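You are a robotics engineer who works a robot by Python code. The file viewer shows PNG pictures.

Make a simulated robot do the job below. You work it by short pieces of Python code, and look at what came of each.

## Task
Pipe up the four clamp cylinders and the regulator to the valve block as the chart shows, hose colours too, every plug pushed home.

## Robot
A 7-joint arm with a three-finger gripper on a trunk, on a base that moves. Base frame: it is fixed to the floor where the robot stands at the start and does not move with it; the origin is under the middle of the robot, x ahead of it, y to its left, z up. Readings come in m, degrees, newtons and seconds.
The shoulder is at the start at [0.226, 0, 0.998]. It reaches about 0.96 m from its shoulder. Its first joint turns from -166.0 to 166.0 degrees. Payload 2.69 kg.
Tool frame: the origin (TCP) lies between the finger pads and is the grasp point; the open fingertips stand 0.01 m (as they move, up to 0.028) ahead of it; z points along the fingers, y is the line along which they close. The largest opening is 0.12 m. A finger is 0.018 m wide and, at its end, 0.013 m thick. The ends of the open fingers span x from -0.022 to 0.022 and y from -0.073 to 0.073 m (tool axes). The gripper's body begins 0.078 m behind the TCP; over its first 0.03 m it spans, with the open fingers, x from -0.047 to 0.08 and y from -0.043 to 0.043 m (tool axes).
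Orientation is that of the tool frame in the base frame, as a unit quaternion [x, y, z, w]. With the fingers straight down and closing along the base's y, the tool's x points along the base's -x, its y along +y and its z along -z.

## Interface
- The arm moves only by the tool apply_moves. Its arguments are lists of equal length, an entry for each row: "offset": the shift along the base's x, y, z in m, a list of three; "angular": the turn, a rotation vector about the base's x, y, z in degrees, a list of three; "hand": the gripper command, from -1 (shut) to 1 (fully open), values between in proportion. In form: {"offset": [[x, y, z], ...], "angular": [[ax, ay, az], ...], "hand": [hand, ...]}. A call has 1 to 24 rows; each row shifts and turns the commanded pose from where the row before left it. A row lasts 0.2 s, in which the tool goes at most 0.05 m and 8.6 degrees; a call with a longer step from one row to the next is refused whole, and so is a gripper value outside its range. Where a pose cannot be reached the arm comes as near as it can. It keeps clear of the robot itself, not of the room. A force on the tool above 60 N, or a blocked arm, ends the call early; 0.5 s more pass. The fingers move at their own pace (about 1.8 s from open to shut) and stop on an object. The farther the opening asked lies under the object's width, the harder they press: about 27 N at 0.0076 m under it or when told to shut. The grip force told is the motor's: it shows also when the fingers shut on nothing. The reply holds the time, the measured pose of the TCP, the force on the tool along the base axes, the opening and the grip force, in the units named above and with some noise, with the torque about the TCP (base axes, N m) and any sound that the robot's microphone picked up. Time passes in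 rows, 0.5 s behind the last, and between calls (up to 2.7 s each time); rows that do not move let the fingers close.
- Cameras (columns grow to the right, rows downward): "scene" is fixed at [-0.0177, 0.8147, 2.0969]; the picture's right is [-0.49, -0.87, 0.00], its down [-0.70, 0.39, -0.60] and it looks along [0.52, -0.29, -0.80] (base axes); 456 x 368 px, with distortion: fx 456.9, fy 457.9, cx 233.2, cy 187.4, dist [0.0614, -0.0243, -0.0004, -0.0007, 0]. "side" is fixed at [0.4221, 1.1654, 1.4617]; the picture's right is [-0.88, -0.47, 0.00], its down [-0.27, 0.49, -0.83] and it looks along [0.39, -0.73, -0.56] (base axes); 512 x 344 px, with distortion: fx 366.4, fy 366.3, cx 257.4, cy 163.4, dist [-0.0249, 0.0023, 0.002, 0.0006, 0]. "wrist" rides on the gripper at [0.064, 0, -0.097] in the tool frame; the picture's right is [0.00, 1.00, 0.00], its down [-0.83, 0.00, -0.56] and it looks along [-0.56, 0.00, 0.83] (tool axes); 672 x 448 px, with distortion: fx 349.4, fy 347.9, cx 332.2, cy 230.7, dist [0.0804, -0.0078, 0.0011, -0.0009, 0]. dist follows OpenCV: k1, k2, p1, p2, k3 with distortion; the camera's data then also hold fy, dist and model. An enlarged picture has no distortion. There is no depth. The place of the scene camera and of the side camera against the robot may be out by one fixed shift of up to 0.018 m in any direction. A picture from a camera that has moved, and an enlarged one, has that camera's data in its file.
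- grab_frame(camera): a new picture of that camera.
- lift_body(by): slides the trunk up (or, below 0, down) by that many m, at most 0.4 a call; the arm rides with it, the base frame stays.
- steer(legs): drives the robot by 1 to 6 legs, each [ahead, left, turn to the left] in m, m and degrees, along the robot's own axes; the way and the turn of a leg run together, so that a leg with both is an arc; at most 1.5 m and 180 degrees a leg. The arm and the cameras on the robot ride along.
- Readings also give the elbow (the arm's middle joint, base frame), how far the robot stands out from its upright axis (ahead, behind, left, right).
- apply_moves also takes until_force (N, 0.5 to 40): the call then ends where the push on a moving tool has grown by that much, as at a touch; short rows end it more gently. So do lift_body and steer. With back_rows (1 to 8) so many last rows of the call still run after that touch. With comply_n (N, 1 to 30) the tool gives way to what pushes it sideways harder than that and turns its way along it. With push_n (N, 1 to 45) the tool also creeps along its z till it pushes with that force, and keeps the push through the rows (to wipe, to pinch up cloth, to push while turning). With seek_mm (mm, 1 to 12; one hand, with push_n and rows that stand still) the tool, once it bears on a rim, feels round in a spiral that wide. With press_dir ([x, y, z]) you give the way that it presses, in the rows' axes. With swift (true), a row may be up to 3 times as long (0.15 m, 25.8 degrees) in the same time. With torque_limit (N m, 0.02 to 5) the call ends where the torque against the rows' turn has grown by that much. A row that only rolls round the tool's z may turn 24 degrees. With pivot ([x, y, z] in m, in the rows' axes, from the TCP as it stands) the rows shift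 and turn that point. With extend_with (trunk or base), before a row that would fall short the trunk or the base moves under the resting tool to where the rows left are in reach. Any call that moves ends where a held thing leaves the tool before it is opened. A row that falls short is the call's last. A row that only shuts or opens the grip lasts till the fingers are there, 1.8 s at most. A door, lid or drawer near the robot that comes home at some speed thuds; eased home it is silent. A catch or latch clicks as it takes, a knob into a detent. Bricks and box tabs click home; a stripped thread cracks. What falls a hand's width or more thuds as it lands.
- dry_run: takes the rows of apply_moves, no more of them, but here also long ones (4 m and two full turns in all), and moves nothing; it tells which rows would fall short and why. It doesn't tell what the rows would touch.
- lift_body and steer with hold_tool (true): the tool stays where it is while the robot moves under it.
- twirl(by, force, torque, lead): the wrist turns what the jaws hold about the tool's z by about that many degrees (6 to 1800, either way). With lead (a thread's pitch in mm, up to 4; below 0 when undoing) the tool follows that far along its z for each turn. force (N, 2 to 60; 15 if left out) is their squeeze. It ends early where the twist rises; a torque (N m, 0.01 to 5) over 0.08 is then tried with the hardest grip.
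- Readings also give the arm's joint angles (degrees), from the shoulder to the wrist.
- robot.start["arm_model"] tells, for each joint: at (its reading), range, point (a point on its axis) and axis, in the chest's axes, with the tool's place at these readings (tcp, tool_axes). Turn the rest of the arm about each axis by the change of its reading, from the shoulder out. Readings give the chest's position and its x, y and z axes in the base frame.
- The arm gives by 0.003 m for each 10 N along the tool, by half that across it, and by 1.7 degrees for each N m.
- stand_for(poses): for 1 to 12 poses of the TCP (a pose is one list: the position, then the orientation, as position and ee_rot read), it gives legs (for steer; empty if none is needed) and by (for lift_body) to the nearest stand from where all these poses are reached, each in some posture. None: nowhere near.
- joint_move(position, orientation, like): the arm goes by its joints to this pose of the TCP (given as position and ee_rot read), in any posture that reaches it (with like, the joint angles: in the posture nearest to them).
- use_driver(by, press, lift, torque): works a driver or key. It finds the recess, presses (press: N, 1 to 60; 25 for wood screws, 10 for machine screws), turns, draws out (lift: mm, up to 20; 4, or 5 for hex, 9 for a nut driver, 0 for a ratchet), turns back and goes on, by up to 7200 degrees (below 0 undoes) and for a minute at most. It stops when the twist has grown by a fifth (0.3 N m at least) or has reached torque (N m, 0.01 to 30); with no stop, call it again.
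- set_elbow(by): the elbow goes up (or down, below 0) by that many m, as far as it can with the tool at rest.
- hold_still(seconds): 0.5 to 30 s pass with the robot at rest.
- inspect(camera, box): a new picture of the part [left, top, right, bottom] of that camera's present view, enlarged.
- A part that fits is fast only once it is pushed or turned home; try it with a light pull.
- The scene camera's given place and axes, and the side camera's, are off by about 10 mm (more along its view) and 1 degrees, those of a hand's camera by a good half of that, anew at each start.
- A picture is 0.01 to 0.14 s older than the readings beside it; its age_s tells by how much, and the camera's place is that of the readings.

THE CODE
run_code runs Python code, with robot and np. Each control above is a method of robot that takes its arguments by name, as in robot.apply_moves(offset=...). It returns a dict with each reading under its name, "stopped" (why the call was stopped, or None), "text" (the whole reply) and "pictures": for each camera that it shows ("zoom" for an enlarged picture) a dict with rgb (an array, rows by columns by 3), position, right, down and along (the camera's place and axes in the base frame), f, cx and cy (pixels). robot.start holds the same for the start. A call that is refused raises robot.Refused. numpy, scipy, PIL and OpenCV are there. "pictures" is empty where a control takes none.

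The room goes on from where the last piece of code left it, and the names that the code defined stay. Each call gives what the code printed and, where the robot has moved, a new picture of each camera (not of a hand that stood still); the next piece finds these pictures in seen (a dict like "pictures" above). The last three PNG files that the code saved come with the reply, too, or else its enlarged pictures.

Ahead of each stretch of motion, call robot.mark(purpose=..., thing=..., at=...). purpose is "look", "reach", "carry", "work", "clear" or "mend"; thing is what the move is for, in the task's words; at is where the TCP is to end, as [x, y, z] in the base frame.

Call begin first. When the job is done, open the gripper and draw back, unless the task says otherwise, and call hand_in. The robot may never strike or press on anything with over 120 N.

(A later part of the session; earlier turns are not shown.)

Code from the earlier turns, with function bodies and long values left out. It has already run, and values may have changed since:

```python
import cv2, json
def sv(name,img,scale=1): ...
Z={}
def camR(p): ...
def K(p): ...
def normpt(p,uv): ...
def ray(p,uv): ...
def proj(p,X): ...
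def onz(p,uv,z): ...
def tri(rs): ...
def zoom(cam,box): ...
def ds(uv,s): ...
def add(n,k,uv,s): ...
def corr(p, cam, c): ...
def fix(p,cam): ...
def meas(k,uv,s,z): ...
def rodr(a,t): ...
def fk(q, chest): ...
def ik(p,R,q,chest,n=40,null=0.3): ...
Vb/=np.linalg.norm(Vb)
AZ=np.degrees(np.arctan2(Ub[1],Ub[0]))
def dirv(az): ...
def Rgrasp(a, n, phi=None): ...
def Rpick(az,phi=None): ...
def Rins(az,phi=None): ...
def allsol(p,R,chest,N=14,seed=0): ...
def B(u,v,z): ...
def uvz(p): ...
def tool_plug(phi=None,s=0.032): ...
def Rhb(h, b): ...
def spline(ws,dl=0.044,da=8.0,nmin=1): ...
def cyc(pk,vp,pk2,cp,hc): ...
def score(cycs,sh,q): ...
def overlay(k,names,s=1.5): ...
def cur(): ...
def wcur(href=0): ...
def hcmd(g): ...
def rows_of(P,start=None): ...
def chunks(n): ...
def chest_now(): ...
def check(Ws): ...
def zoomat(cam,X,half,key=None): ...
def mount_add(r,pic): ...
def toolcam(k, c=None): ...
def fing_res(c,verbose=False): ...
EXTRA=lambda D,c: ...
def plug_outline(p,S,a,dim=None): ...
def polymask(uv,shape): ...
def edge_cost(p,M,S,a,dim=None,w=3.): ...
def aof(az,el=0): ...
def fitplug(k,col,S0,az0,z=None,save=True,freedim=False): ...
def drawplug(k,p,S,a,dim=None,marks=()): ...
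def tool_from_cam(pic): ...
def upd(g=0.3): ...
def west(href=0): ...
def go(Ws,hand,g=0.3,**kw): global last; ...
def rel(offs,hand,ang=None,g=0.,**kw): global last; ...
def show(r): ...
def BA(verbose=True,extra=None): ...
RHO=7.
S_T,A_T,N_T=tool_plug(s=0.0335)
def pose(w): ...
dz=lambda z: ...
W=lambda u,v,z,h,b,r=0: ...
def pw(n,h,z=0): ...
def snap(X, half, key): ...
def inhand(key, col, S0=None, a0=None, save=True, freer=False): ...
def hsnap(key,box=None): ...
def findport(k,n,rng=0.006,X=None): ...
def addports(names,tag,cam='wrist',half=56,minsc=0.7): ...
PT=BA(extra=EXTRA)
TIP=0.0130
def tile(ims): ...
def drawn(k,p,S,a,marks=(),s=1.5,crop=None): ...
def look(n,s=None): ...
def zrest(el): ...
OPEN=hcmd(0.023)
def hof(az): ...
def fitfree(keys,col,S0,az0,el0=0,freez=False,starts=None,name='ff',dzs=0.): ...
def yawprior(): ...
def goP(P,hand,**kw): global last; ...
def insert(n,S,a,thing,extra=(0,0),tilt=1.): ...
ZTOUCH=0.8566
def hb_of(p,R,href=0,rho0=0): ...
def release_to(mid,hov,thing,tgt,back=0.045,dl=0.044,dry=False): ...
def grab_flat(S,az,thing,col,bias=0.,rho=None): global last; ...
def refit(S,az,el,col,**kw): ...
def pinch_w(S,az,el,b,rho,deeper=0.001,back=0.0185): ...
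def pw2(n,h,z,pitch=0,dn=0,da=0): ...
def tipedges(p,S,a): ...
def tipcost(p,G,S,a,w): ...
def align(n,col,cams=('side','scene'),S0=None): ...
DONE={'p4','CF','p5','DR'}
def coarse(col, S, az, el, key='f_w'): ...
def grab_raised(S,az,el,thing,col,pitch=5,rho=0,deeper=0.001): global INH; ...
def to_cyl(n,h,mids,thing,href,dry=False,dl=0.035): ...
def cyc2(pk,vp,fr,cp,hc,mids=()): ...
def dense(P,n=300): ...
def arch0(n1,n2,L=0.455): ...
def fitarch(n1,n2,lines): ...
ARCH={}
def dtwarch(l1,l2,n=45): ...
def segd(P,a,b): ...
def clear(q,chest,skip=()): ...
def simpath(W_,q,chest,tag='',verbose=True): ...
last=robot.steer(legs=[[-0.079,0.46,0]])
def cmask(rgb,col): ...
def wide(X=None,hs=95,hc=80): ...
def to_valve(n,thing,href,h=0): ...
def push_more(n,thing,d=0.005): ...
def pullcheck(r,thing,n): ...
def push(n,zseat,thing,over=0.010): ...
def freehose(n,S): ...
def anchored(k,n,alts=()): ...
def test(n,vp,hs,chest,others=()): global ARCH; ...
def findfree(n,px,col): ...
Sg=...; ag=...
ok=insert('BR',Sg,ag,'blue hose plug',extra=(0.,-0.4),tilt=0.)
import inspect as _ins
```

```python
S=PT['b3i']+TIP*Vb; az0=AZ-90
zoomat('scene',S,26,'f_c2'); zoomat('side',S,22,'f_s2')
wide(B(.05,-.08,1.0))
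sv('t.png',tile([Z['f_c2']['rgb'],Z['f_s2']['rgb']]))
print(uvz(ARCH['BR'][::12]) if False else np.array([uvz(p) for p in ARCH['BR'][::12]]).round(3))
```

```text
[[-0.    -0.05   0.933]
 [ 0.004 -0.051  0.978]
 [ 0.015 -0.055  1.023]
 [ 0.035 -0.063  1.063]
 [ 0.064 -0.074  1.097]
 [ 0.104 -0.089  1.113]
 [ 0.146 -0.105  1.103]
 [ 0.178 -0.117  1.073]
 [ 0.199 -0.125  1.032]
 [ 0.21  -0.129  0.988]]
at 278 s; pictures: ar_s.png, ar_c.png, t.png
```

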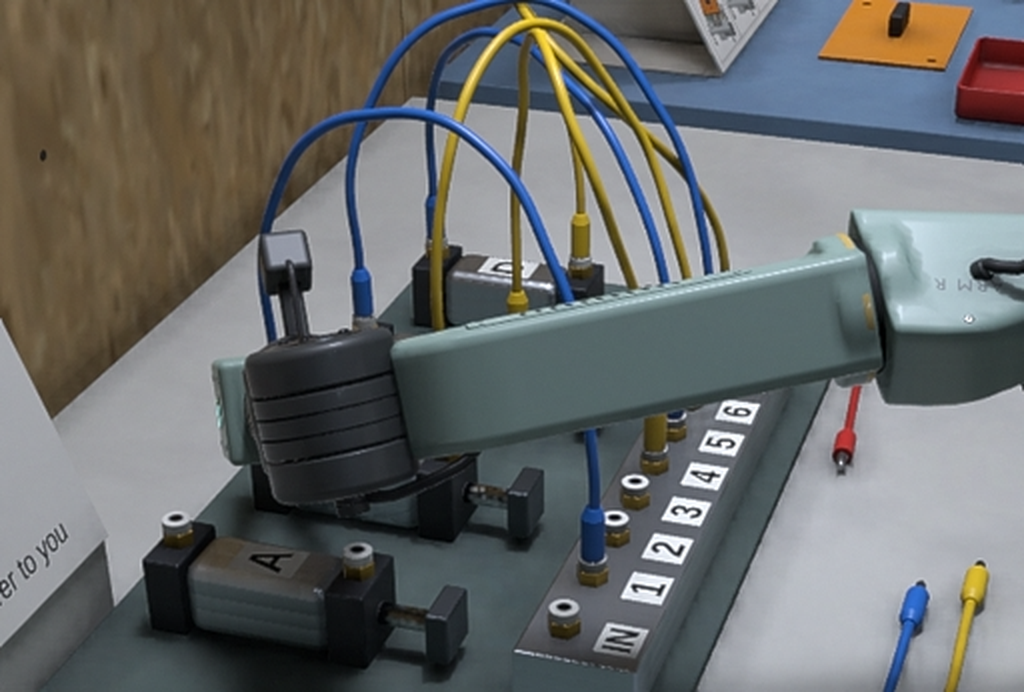

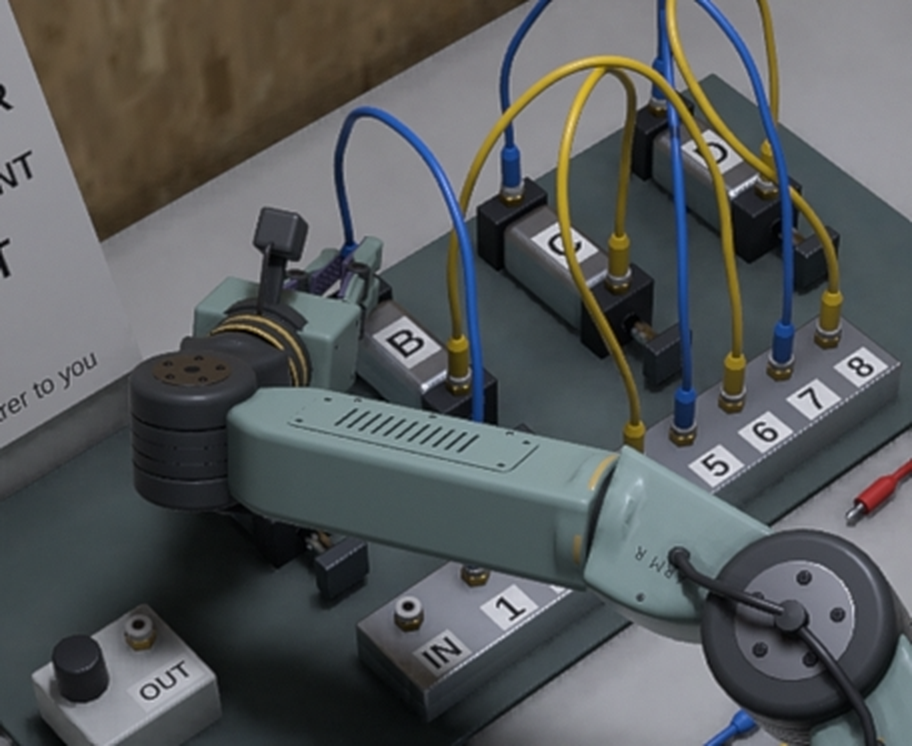

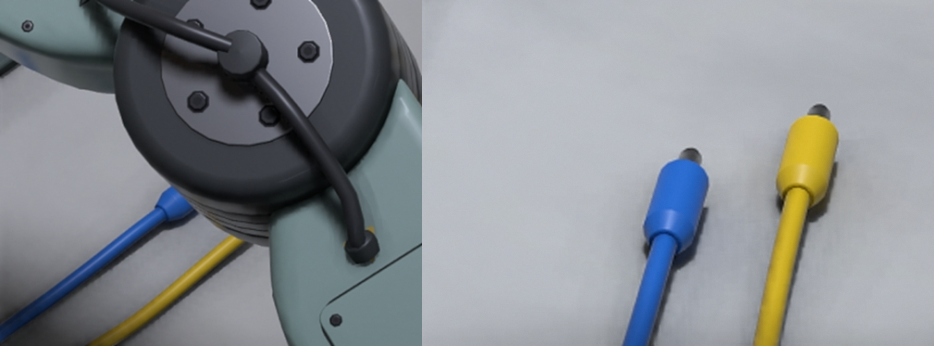

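```python
S,az=fitplug('f_s2','b',PT['b3i']+TIP*Vb,AZ-90,save=False); print(uvz(S),az-AZ)
tgt=np.r_[S[:2],ZTOUCH,hof(az),0,RHO]; hov=tgt+dz(0.035); print(tgt)
mids=[W(0.11,0.02,.975,-48,78),W(-0.06,0.05,.985,-5,48,1),W(-0.17,-0.03,.945,60,14,5)]
release_to(mids,hov,'blue hose plug',tgt,back=0.055,dry=True)
```

```text
fit f_s2 [0.6776 0.2634 0.8552] uv [-0.1612 -0.1371  0.8552] h 90.2 score 0.53 []
[-0.1612 -0.1371  0.8552] -89.84943921165437
[ 0.67761006  0.26335821  0.8566     90.15056079  0.          7.        ]
model 25 err 0.0000 q [ 61. 110. -79. 118. -85.  99. -43.] minmarg [103.  10.  35.  29.  34.  12.  71.] elbow zmin 1.09 clear 0.040 fing-BR row 0
dry: every row is in reach
at 278 s; pictures: scene, wrist, side
```

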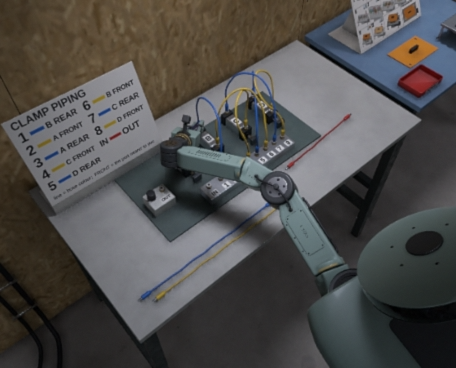

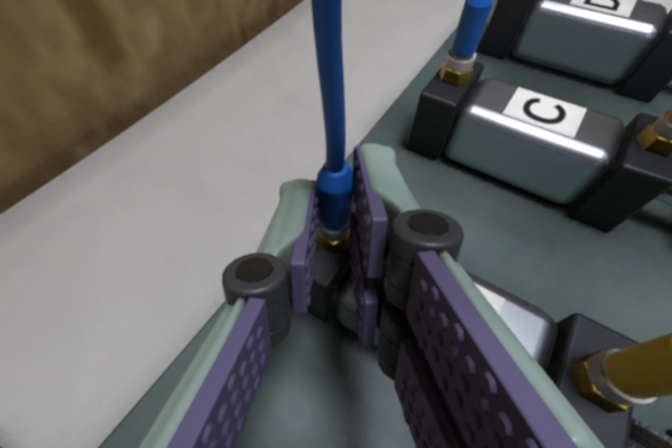

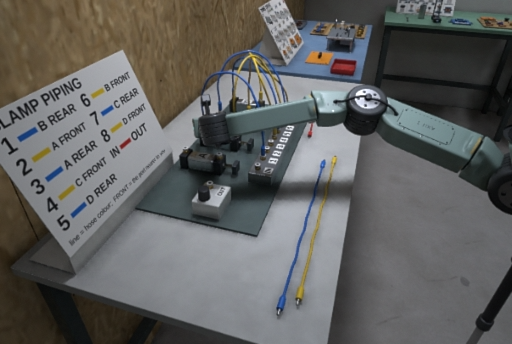

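```python
print(pose(pw('BR',0))[1].round(2), A_T,N_T,S_T,OPEN)
# regulator knob
X=B(0.08,0.17,0.92); zoomat('side',X,30,'kn_s'); zoomat('scene',X,30,'kn_c')
sv('t.png',tile([cv2.resize(np.ascontiguousarray(Z[k]['rgb']),None,fx=1.5,fy=1.5) for k in ('kn_s','kn_c')])); print([Z[k]['rgb'].shape for k in ('kn_s','kn_c')])
```

```text
[[ 0.32  0.19  0.93]
 [ 0.06 -0.98  0.18]
 [ 0.95  0.   -0.33]] [-0.94551858  0.          0.32556815] [0.32556815 0.         0.94551858] [-0.01205152  0.          0.03180425] -0.6166666666666667
[(346, 512, 3), (373, 456, 3)]
at 278 s; pictures: t.png
```

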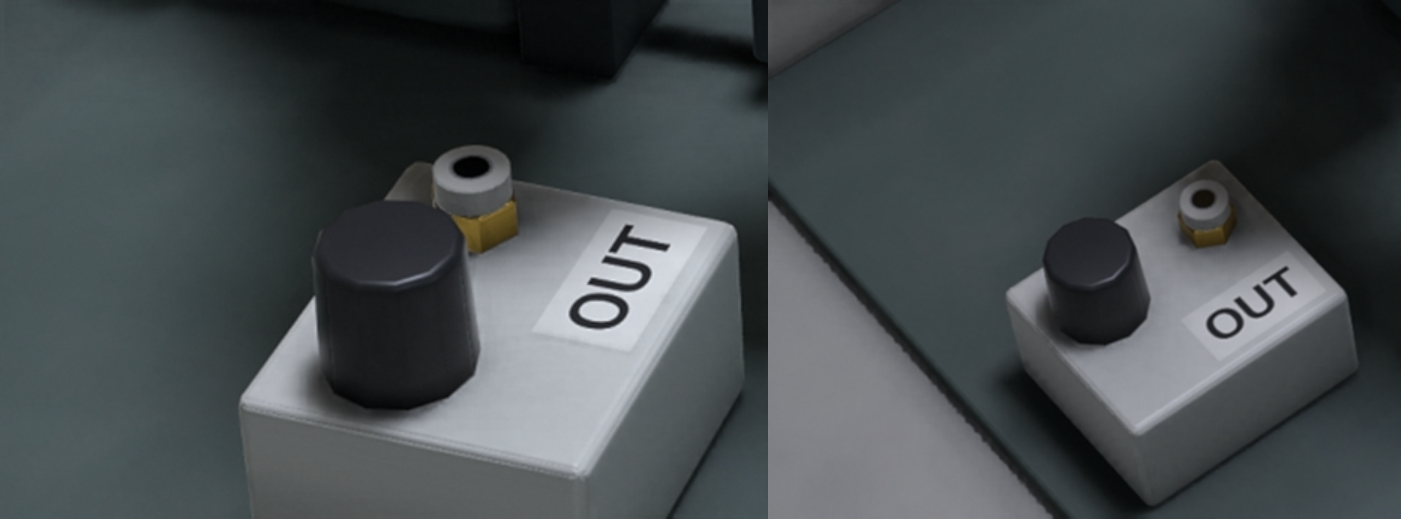

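```python
def ray(p,px):
    a=onz(p,px,0.9); b=onz(p,px,1.0); return a,(b-a)/np.linalg.norm(b-a)
def tri2(L):
    A=np.zeros((3,3)); bb=np.zeros(3)
    for k,cam,px in L:
        o,d=ray(fix(Z[k],cam),px); M=np.eye(3)-np.outer(d,d); A+=M; bb+=M@o
    return np.linalg.solve(A,bb)
KN=tri2([('kn_s','side',(390/1.5,242/1.5)),('kn_c','scene',((1087-768)/1.5,248/1.5))]); print('knob top',uvz(KN))
ok=release_to(mids,hov,'blue hose plug',tgt,back=0.055)
if ok:
    snap(tgt[:3],110,'f_w'); S,az=fitplug('f_w','b',S,az)
```

```text
Traceback (most recent call last):
  File "code99", line 2, in ray
    a=onz(p,px,0.9); b=onz(p,px,1.0); return a,(b-a)/np.linalg.norm(b-a)
  File "code3", line 16, in onz
    o,d=ray(p,uv); return o+d*(z-o[2])/d[2]
        ~~~^^^^^^
  File "code99", line 2, in ray
    a=onz(p,px,0.9); b=onz(p,px,1.0); return a,(b-a)/np.linalg.norm(b-a)
  File "code3", line 16, in onz
    o,d=ray(p,uv); return o+d*(z-o[2])/d[2]
        ~~~^^^^^^
RecursionError: maximum recursion depth exceeded
at 278 s; pictures: none, as the robot has not moved
```

```python
import linecache
def ray(p,uv):
    n=normpt(p,uv)[0]; d=camR(p).T@np.array([n[0],n[1],1.]); return np.array(p['position'],float),d/np.linalg.norm(d)
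KN,er=tri([ray(fix(Z['kn_s'],'side'),(390/1.5,242/1.5)),ray(fix(Z['kn_c'],'scene'),((1087-768)/1.5,248/1.5))]); print('knob top',uvz(KN),er)
assert uvz(KN)[2]<0.94
ok=release_to(mids,hov,'blue hose plug',tgt,back=0.055)
if ok:
    snap(tgt[:3],110,'f_w'); S,az=fitplug('f_w','b',S,az)
```

```text
knob top [0.0804 0.1745 0.9331] [np.float64(0.004432227714460883), np.float64(0.004432227714460825)]
model 25 err 0.0000 q [ 61. 110. -79. 118. -85.  99. -43.] minmarg [103.  10.  35.  29.  34.  12.  71.] elbow zmin 1.09 clear 0.040 fing-BR row 0
dry: every row is in reach
{'stopped': None, 'time': 279.3, 'position': [1.0185, 0.367, 0.9392], 'contact_force': [0.5, 0.1, -1.0], 'ft_torque': [0.01, 0.01, 0.03], 'finger_gap': 0.0226, 'gripper_force': 0.1, 'joint angles': [8.8, 105.1, -113.6, 53.6, -129.9, 82.7, 96.6], 'elbow': [0.5776, 0.3194, 1.0788]}
  meas-cmd mm [-0.9  0.9 -0.6]
{'stopped': None, 'time': 282.1, 'position': [0.7258, 0.4635, 1.0175], 'contact_force': [0.6, 0.8, 0.0], 'ft_torque': [0.03, 0.02, -0.02], 'finger_gap': 0.0226, 'gripper_force': 0.0, 'joint angles': [43.6, 107.1, -65.6, 108.8, -87.5, 93.8, 56.6], 'elbow': [0.4887, 0.1337, 1.1173]}
  meas-cmd mm [ 0.3 -0.6 -0.9] deg [-0.15 -0.03  0.23]
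{'stopped': None, 'time': 285.1, 'position': [0.6695, 0.2845, 0.917], 'contact_force': [1.3, 0.0, -0.8], 'ft_torque': [-0.01, 0.04, -0.01], 'finger_gap': 0.0226, 'gripper_force': 0.0, 'joint angles': [61.5, 108.9, -78.5, 118.4, -86.1, 100.1, -42.9], 'elbow': [0.4118, 0.0655, 1.1194]}
  meas-cmd mm [-0.8  0.4 -0.6] deg [-0.09 -0.03 -0.16]
fit f_w [0.678  0.2606 0.8552] uv [-0.1614 -0.1398  0.8552] h 89.6 score 0.52 []
at 285 s; pictures: scene, wrist, side, f_w.png
```

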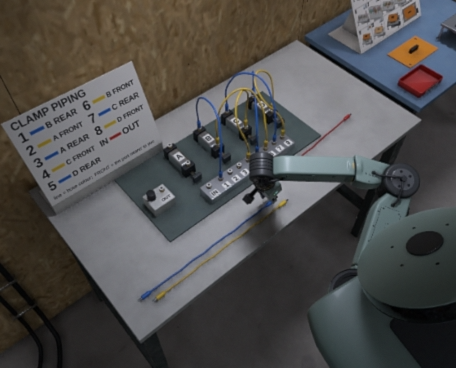

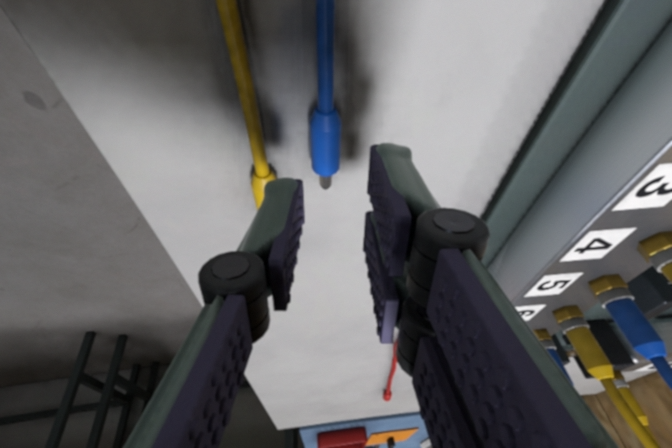

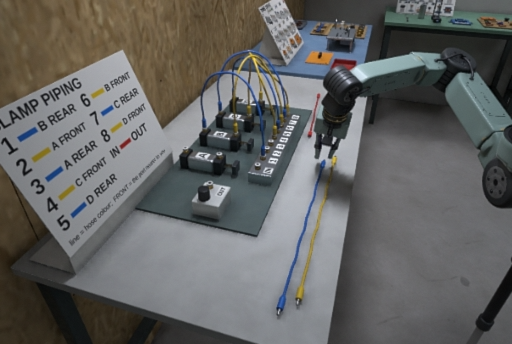

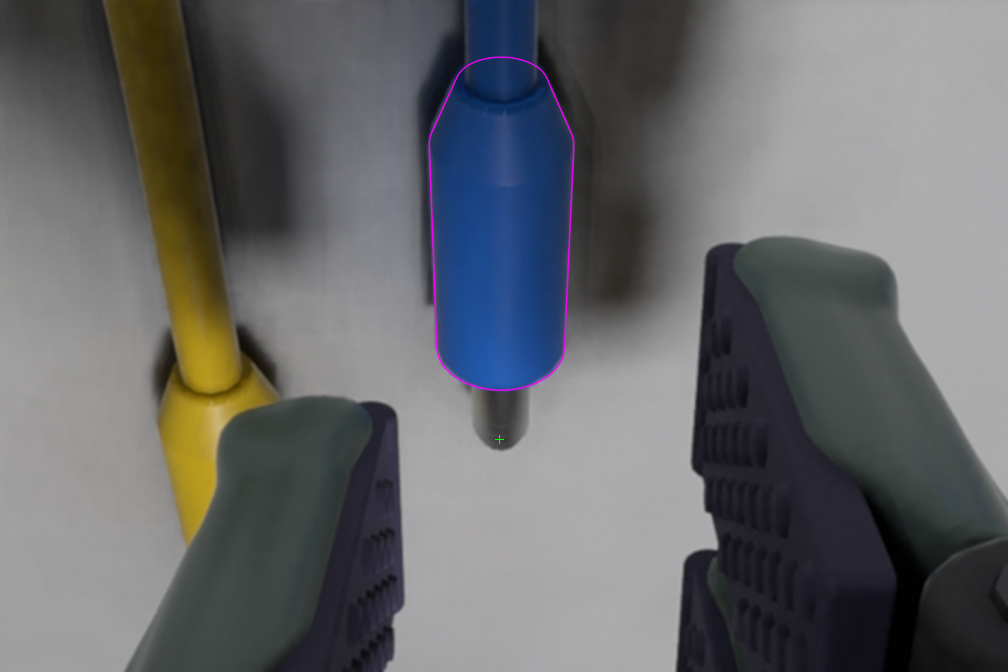

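```python
if grab_flat(S,az,'blue hose plug','b'):
    if to_valve('p3','blue hose plug',90):
        Sg,ag=align('p3','b')
```

```text
{'stopped': None, 'time': 286.1, 'position': [0.6725, 0.2818, 0.8857], 'contact_force': [0.3, -0.8, -0.2], 'ft_torque': [0.03, 0.03, 0.01], 'finger_gap': 0.0226, 'gripper_force': 0.1, 'joint angles': [61.3, 107.0, -82.1, 119.7, -89.2, 98.1, -41.3], 'elbow': [0.4186, 0.0623, 1.1069]}
  meas-cmd mm [ 1.4  1.2 -0.9] deg [-0.05 -0.09 -0.03]
{'stopped': None, 'time': 289.5, 'position': [0.6703, 0.2811, 0.8805], 'contact_force': [1.8, 0.0, 2.9], 'ft_torque': [0.05, -0.08, -0.02], 'finger_gap': 0.0128, 'gripper_force': 26.8, 'joint angles': [61.6, 106.7, -82.4, 120.3, -89.8, 97.5, -40.9], 'elbow': [0.415, 0.0603, 1.1037]}
  >> mean force: [1.9, 0.34, 2.66] | a touch in row 7; it went on from row 10
  touch height vs expected mm -2.1
in hand: along,y,n (mm), pitch,yaw [-0.92  0.12  0.94 -0.08 -0.8 ] score 0.43
model 19 err 0.0000 q [  76.   78.  -79.  128. -142.   52.   51.] minmarg [ 79.  15.  65.  16.  22.  16. 121.] elbow zmin 0.93 clear 0.013 fing-CF row 18
dry: every row is in reach
{'stopped': None, 'time': 293.8, 'position': [0.8073, 0.2942, 0.9517], 'contact_force': [0.0, 0.9, -0.7], 'ft_torque': [0.01, -0.02, 0.07], 'finger_gap': 0.0128, 'gripper_force': 26.4, 'joint angles': [75.7, 76.7, -77.7, 128.0, -141.4, 53.4, 48.7], 'elbow': [0.3426, 0.013, 0.9201]}
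  meas-cmd mm [-1.8  0.3  2.2] deg [-0.02  0.3   0.04]
  anchor al_wrist p3 shift mm [-0.4  1.2 -0.1] sc 1.11
  anchor al_side p3 shift mm [0.3 0.1 0. ] sc 1.22
  anchor al_scene p2 shift mm [0.3 0.4 0. ] sc 1.72
in hand along,y,n mm / pitch,yaw [-2.71  0.14 -0.36 -0.78 -0.98] scores [0.4, 0.17, 0.15]
tip - hole: n -1.3 y -1.1 z 15.2 mm; lean n -0.9 y 1.0 deg
at 297 s; pictures: scene, wrist, side, ih.png, al.png
```

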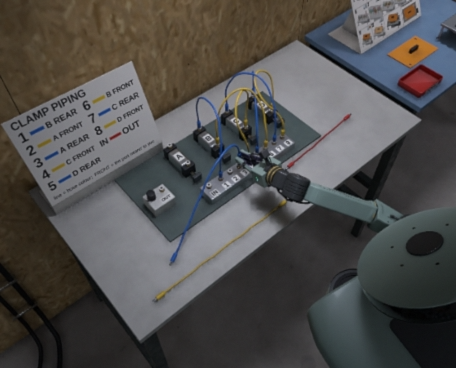

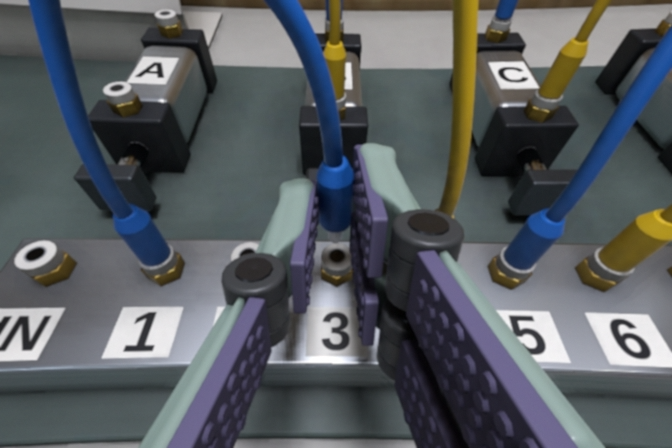

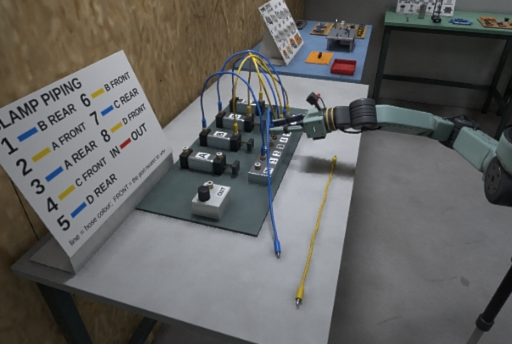

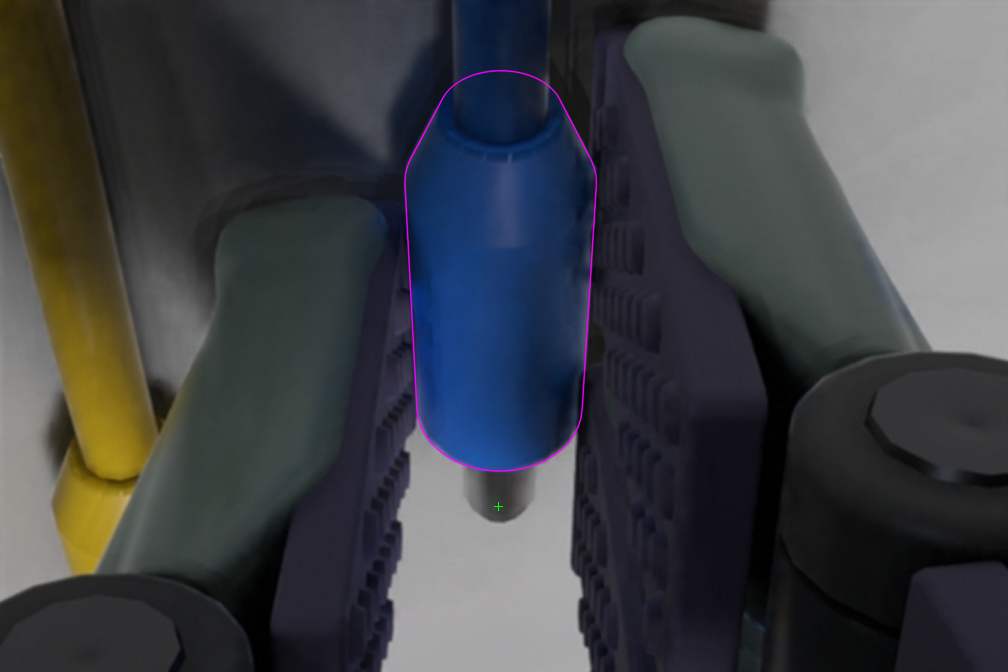

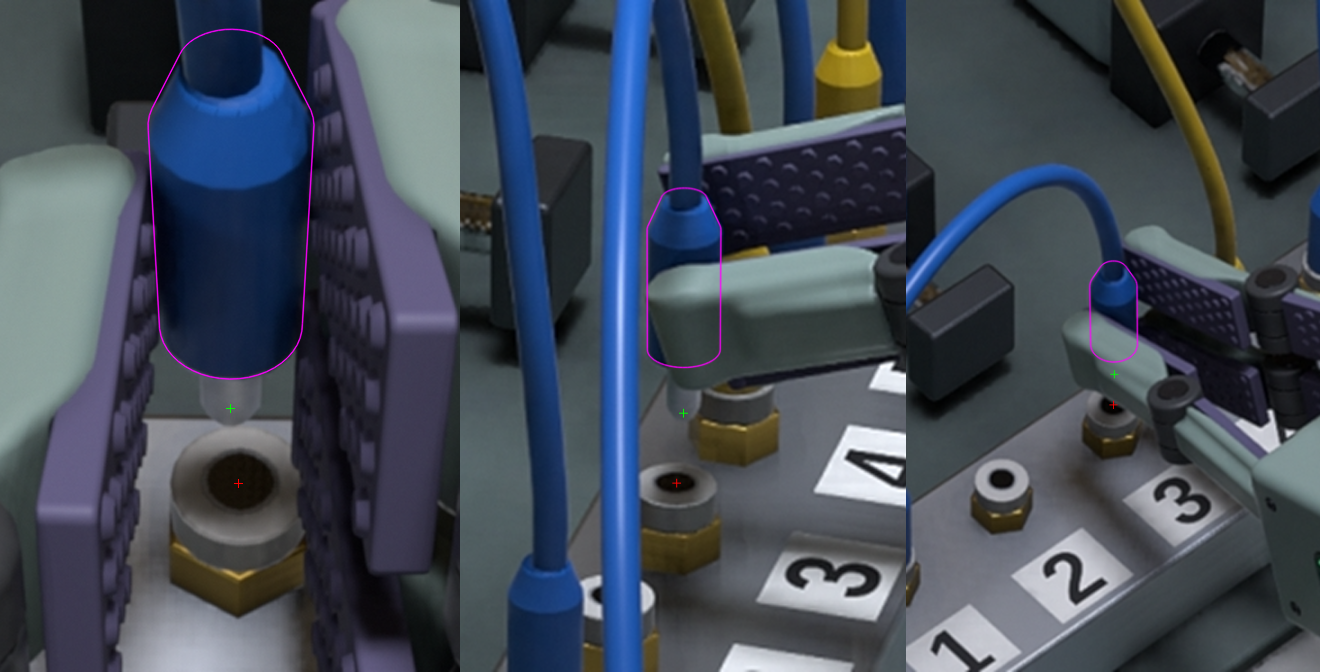

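```python
ok=insert('p3',Sg,ag,'blue hose plug',extra=(0.,0.2),tilt=0.); print(ok)
```

```text
{'stopped': "stopped in row 8: the force on the tool changed by as much as was asked; the commanded pose now lies on the row's line, as far along as the tool got", 'time': 300.2, 'position': [0.8105, 0.2941, 0.9312], 'contact_force': [-1.6, 1.4, -0.2], 'ft_torque': [-0.01, 0.07, 0.03], 'finger_gap': 0.0128, 'gripper_force': 27.5, 'joint angles': [76.4, 73.7, -80.2, 127.7, -144.5, 51.8, 47.6], 'elbow': [0.3371, 0.0174, 0.9017]}
  >> stopped in row 8: the force on the tool changed by as much as was asked; the commanded pose now lies on the row's line, as far along as the tool got
  to go mm 9.3
RIM?
False
at 300 s; pictures: scene, wrist, side, look.png
```

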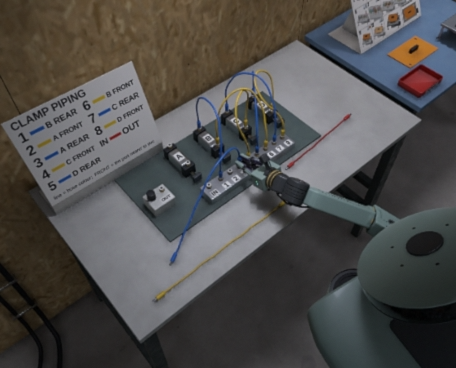

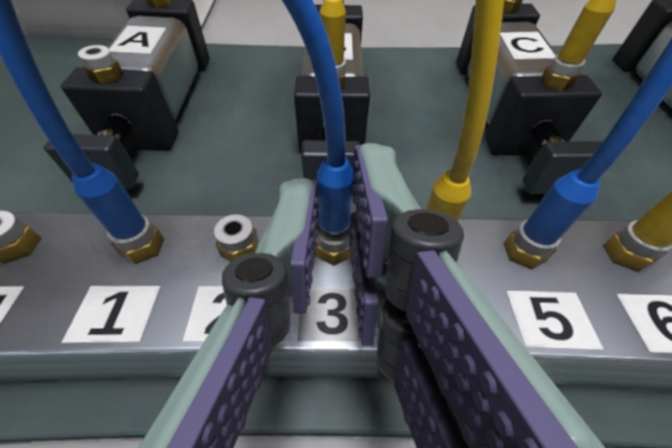

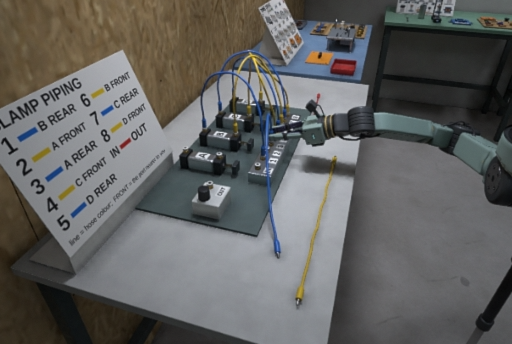

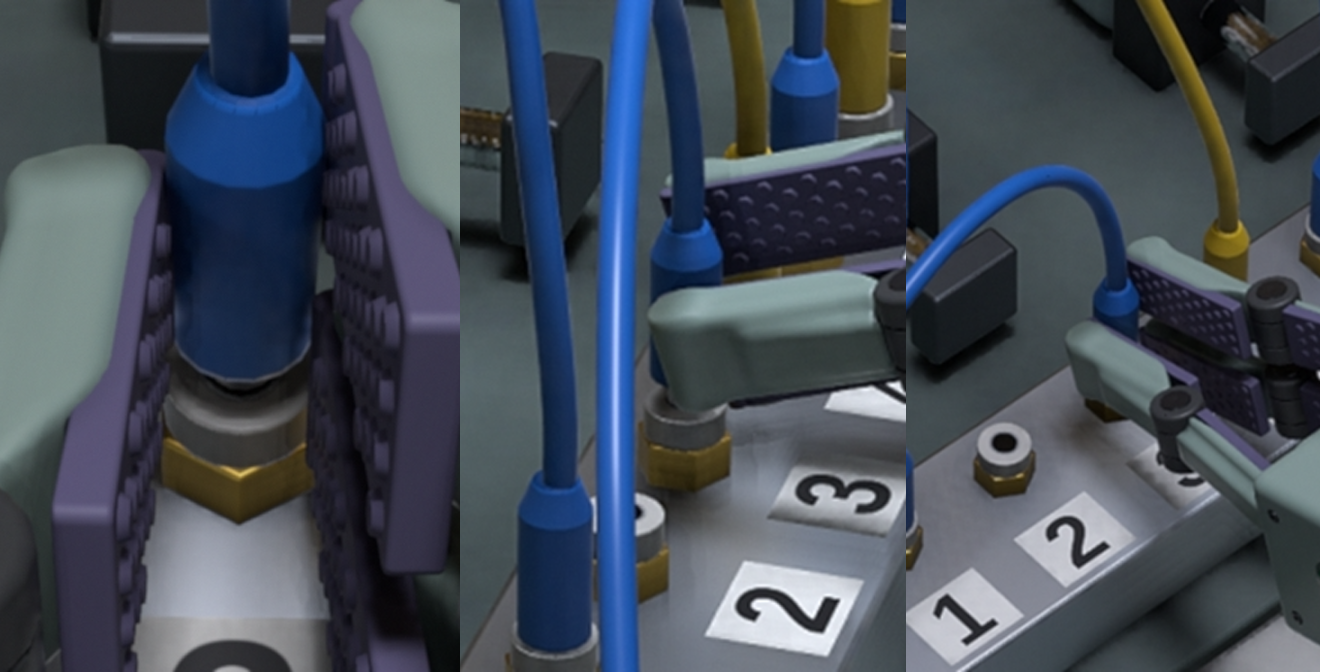

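```python
zseat=last['position'][2]-0.0093
ok=push('p3',zseat,'blue hose plug'); print(ok)
```

```text
{'stopped': None, 'time': 302.6, 'position': [0.8091, 0.294, 0.9216], 'contact_force': [-1.2, 0.7, 23.6], 'ft_torque': [0.09, -0.54, 0.0], 'finger_gap': 0.0128, 'gripper_force': 27.4, 'joint angles': [77.1, 71.2, -81.5, 128.0, -147.8, 50.4, 47.2], 'elbow': [0.3313, 0.0203, 0.8848]}
  >> heard: snap
  meas-cmd mm [-0.9  1.   9.7]
  to go mm -0.3 SNAP
{'stopped': None, 'time': 303.7, 'position': [0.8103, 0.2946, 0.9237], 'contact_force': [-3.9, -0.5, -2.3], 'ft_torque': [0.01, 0.07, 0.0], 'finger_gap': 0.0128, 'gripper_force': 26.8, 'joint angles': [76.4, 72.8, -80.4, 127.7, -144.7, 52.2, 47.1], 'elbow': [0.3379, 0.0178, 0.8975]}
  >> mean force: [-4.23, -0.17, -2.34]
  meas-cmd mm [ 0.3  1.6 -3.4]
True
at 304 s; pictures: scene, wrist, side, look.png
```

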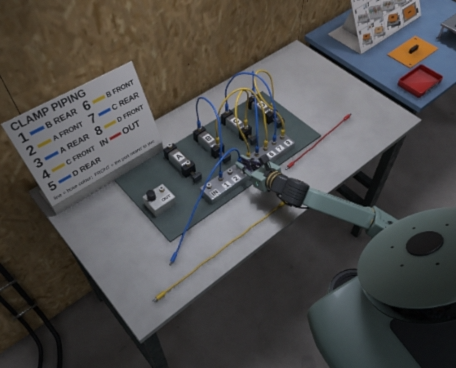

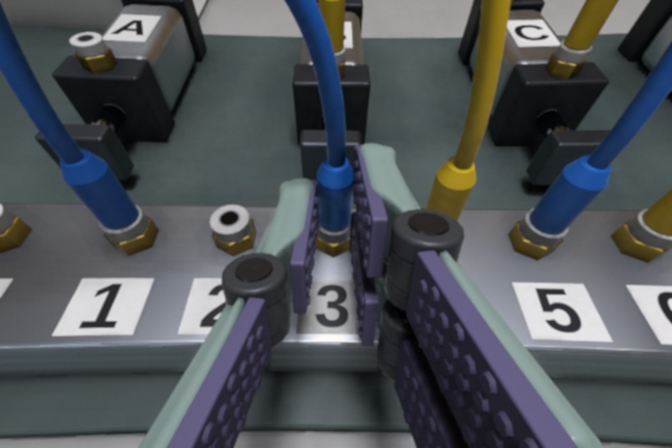

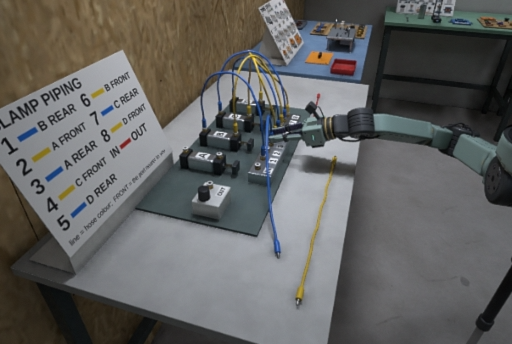

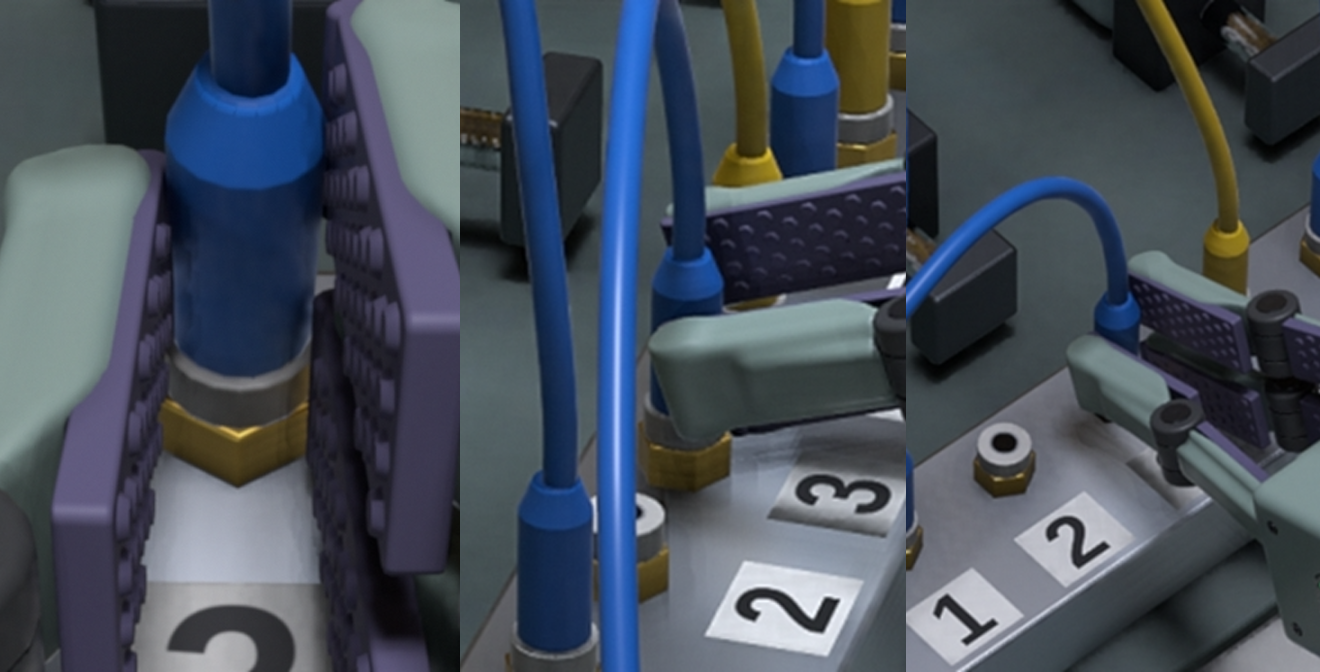

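```python
DONE.add('p3')
S,az,el=findfree('p3',(171,263),'b'); print(uvz(S),az-AZ,el,hof(az))
ARCH['free']=freehose('p3',S)
tgt=pinch_w(S,az,el,el-5,0); print(tgt)
release_to([W(-0.135,0.03,0.96,-30,55)],tgt+dz(.035),'free plug of the blue hose',tgt,back=0.055,dry=True)
```

```text
coarse -0.58 -6 0 10
plug [0.6429 0.6459 0.8552] uvz [-0.1235  0.2452  0.8552] h -67.0 el 18.9 above rest 0.0 mm shifts [-1.2  0.3] scores [0.48, 0.42]
[-0.1235  0.2452  0.8552] 112.97749817864425 18.865486561197628 -67.02250182135575
[  0.64233409   0.64675258   0.85558162 -67.02250182  13.86548656
   0.        ]
model 15 err 0.0000 q [ 17. 106. -82.  95. -69.  93. 135.] minmarg [80.  9. 65.  2. 23. 11. 37.] elbow zmin 0.89 clear 0.041 fing-free row 0
dry: every row is in reach
at 304 s; pictures: scene, wrist, side, ff.png
```

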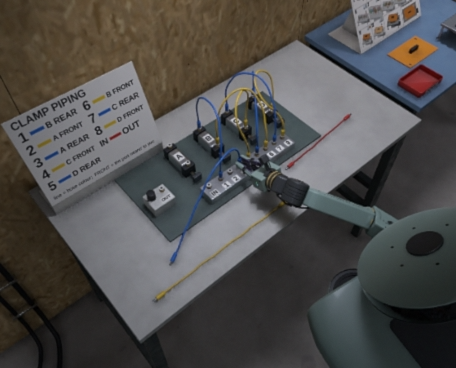

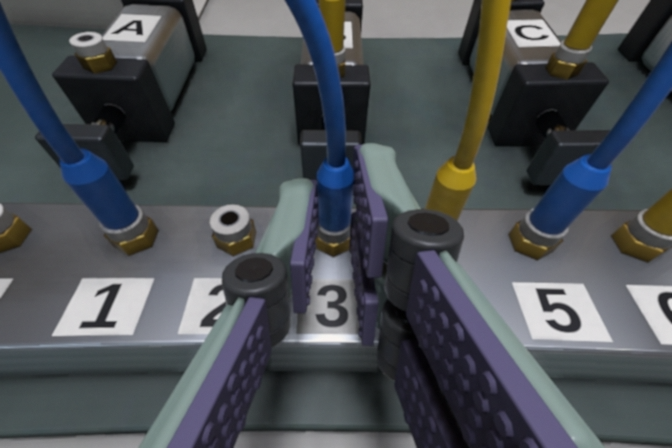

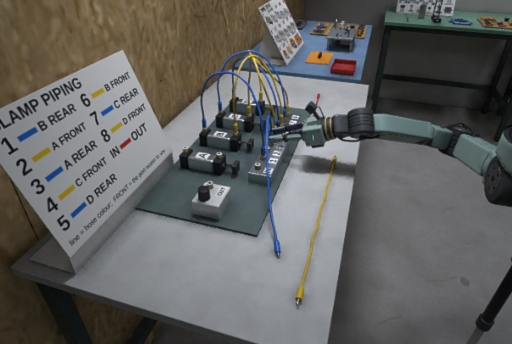

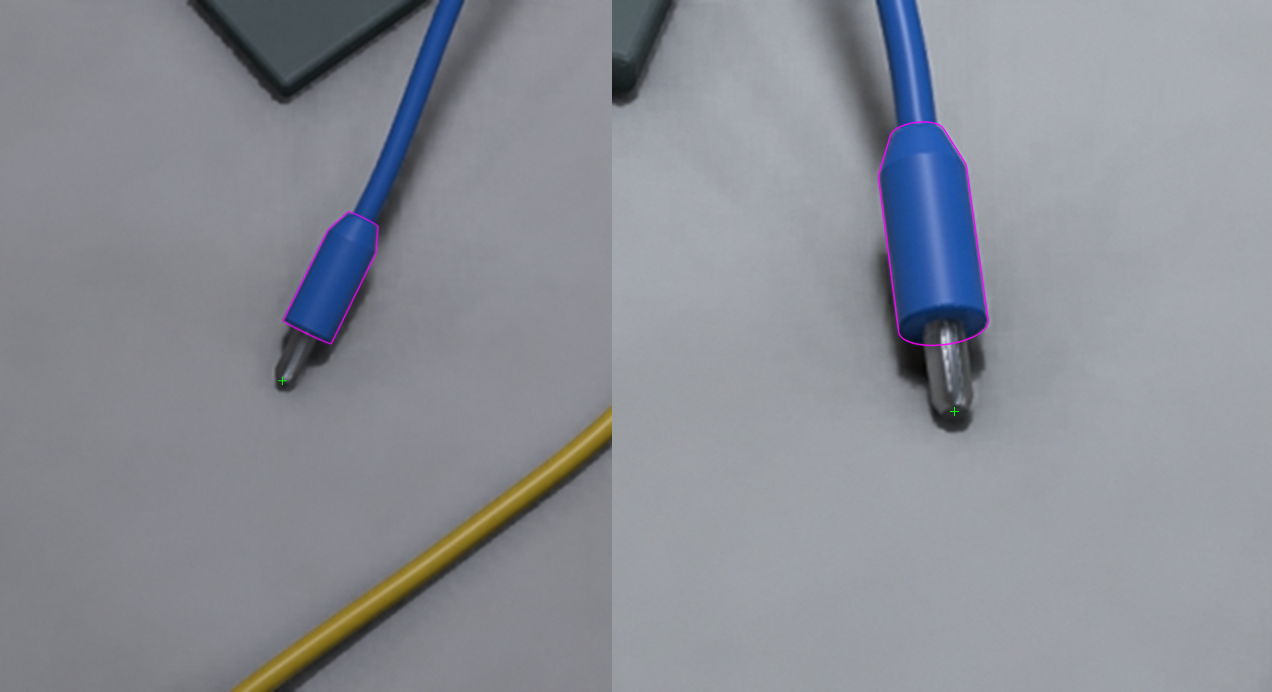

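```python
ok=release_to([W(-0.125,0.04,0.965,-32,52)],tgt+dz(.035),'free plug of the blue hose',tgt,back=0.055)
del ARCH['free']
if ok: S,az,el=refit(S,az,el,'b')
```

```text
model 15 err 0.0000 q [ 17. 107. -82.  95. -69.  93. 135.] minmarg [80.  9. 65.  3. 23. 11. 37.] elbow zmin 0.89 clear 0.041 fing-free row 0
dry: every row is in reach
{'stopped': None, 'time': 304.8, 'position': [0.7969, 0.2913, 0.9221], 'contact_force': [0.9, 0.4, -0.1], 'ft_torque': [-0.01, 0.02, 0.04], 'finger_gap': 0.0229, 'gripper_force': 0.0, 'joint angles': [78.3, 73.0, -80.8, 129.6, -144.4, 52.2, 47.4], 'elbow': [0.3264, 0.0131, 0.896]}
  meas-cmd mm [-1.4  0.6 -4. ]
{'stopped': None, 'time': 308.2, 'position': [0.6502, 0.6349, 0.9188], 'contact_force': [-0.1, 0.4, 1.4], 'ft_torque': [-0.02, -0.01, 0.03], 'finger_gap': 0.0233, 'gripper_force': 0.1, 'joint angles': [16.8, 103.2, -79.2, 94.8, -72.4, 95.8, 136.9], 'elbow': [0.5671, 0.2775, 1.0862]}
  meas-cmd mm [-0.4  0.5 -2.4] deg [-0.25 -0.19 -0.16]
plug [0.6432 0.6474 0.8551] uvz [-0.1229  0.2466  0.8551] h -66.3 el 18.1 above rest 0.0 mm shifts [-0.4 -0.6  1.3 -0.7] scores [0.54, 0.46, 0.17]
at 308 s; pictures: scene, wrist, side, ff.png
```

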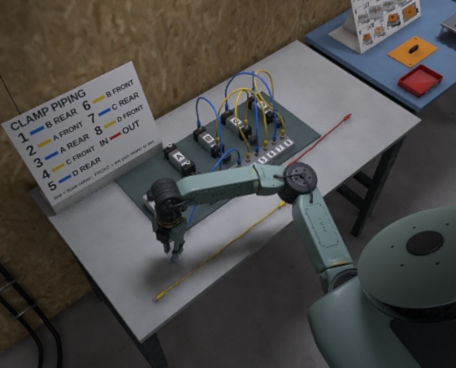

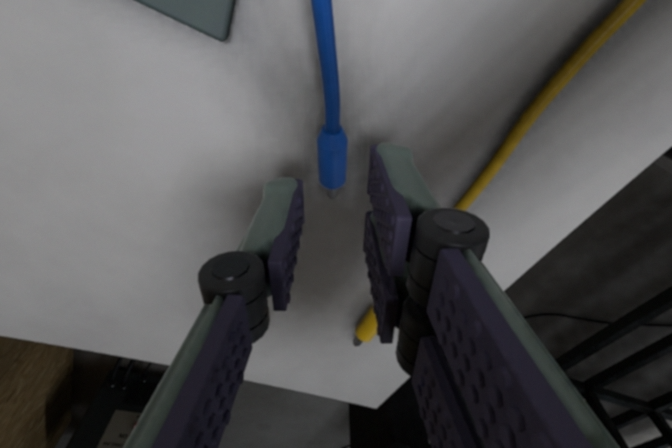

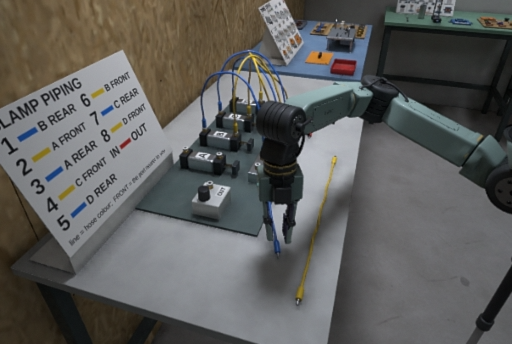

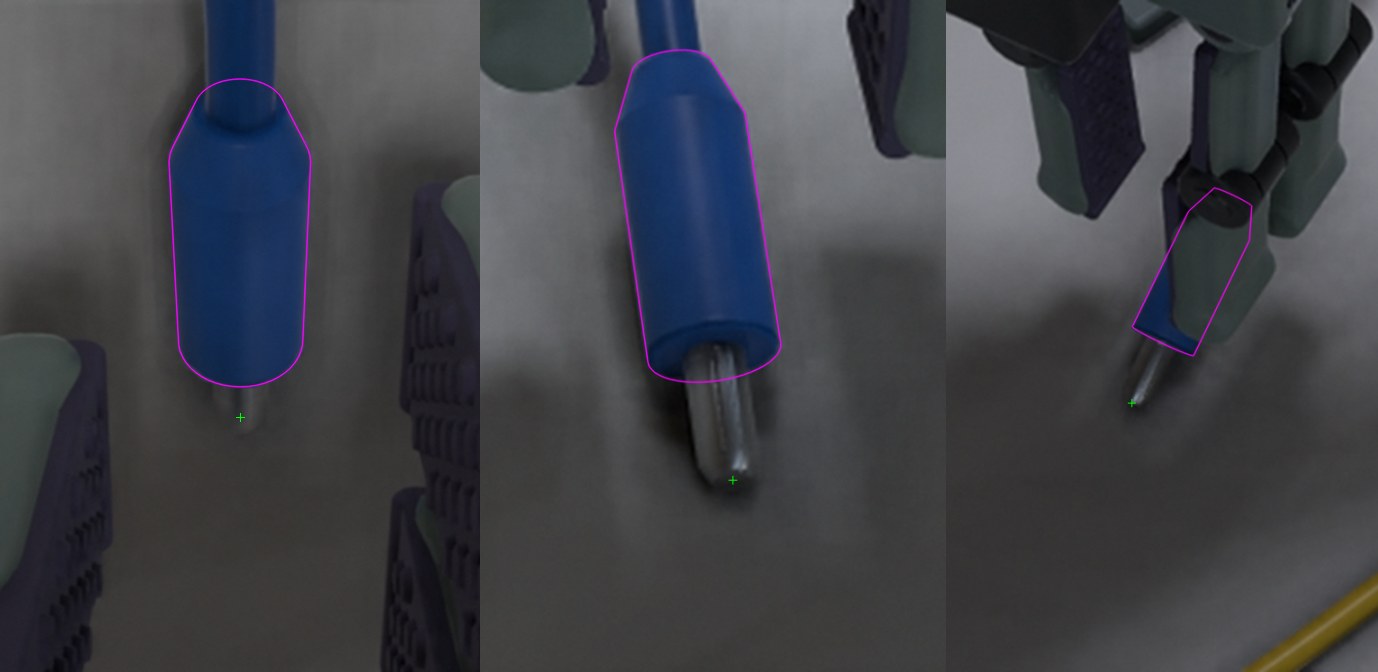

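```python
ok=grab_raised(S,az,el,'free plug of the blue hose','b',pitch=5,rho=0); print(ok)
MID=[W(-0.075,0.185,0.98,-58,48),W(0.02,0.10,1.06,-45,76),W(0.125,0.042,1.05,-35,84),W(0.198,0.007,0.985,-31,85)]
Ws=to_cyl('AR',-30,MID,'blue hose plug',-66,dry=True)
```

```text
{'stopped': None, 'time': 310.7, 'position': [0.6526, 0.6359, 0.8839], 'contact_force': [0.4, 0.4, 0.8], 'ft_torque': [0.03, 0.0, -0.05], 'finger_gap': 0.0127, 'gripper_force': 27.1, 'joint angles': [17.3, 99.7, -81.1, 96.2, -75.0, 93.7, 135.8], 'elbow': [0.5719, 0.2712, 1.0625]}
  >> mean force: [-0.13, 0.07, 0.22]
  meas-cmd mm [ 1.3  0.2 -2. ] deg [-0.14  0.16  0.23]
in hand: along,y,n (mm), pitch,yaw [-0.71 -0.1  -0.62  4.71 -0.11] score 0.53
True
model 19 err 0.0000 q [  18.  104.  -99.   77. -140.   75.   89.] minmarg [145.   0.  48.  51.  24.   2.  36.] elbow zmin 1.07 clear 0.043 fing-chart row 18
dry: every row is in reach
at 311 s; pictures: scene, wrist, side, ih.png
```

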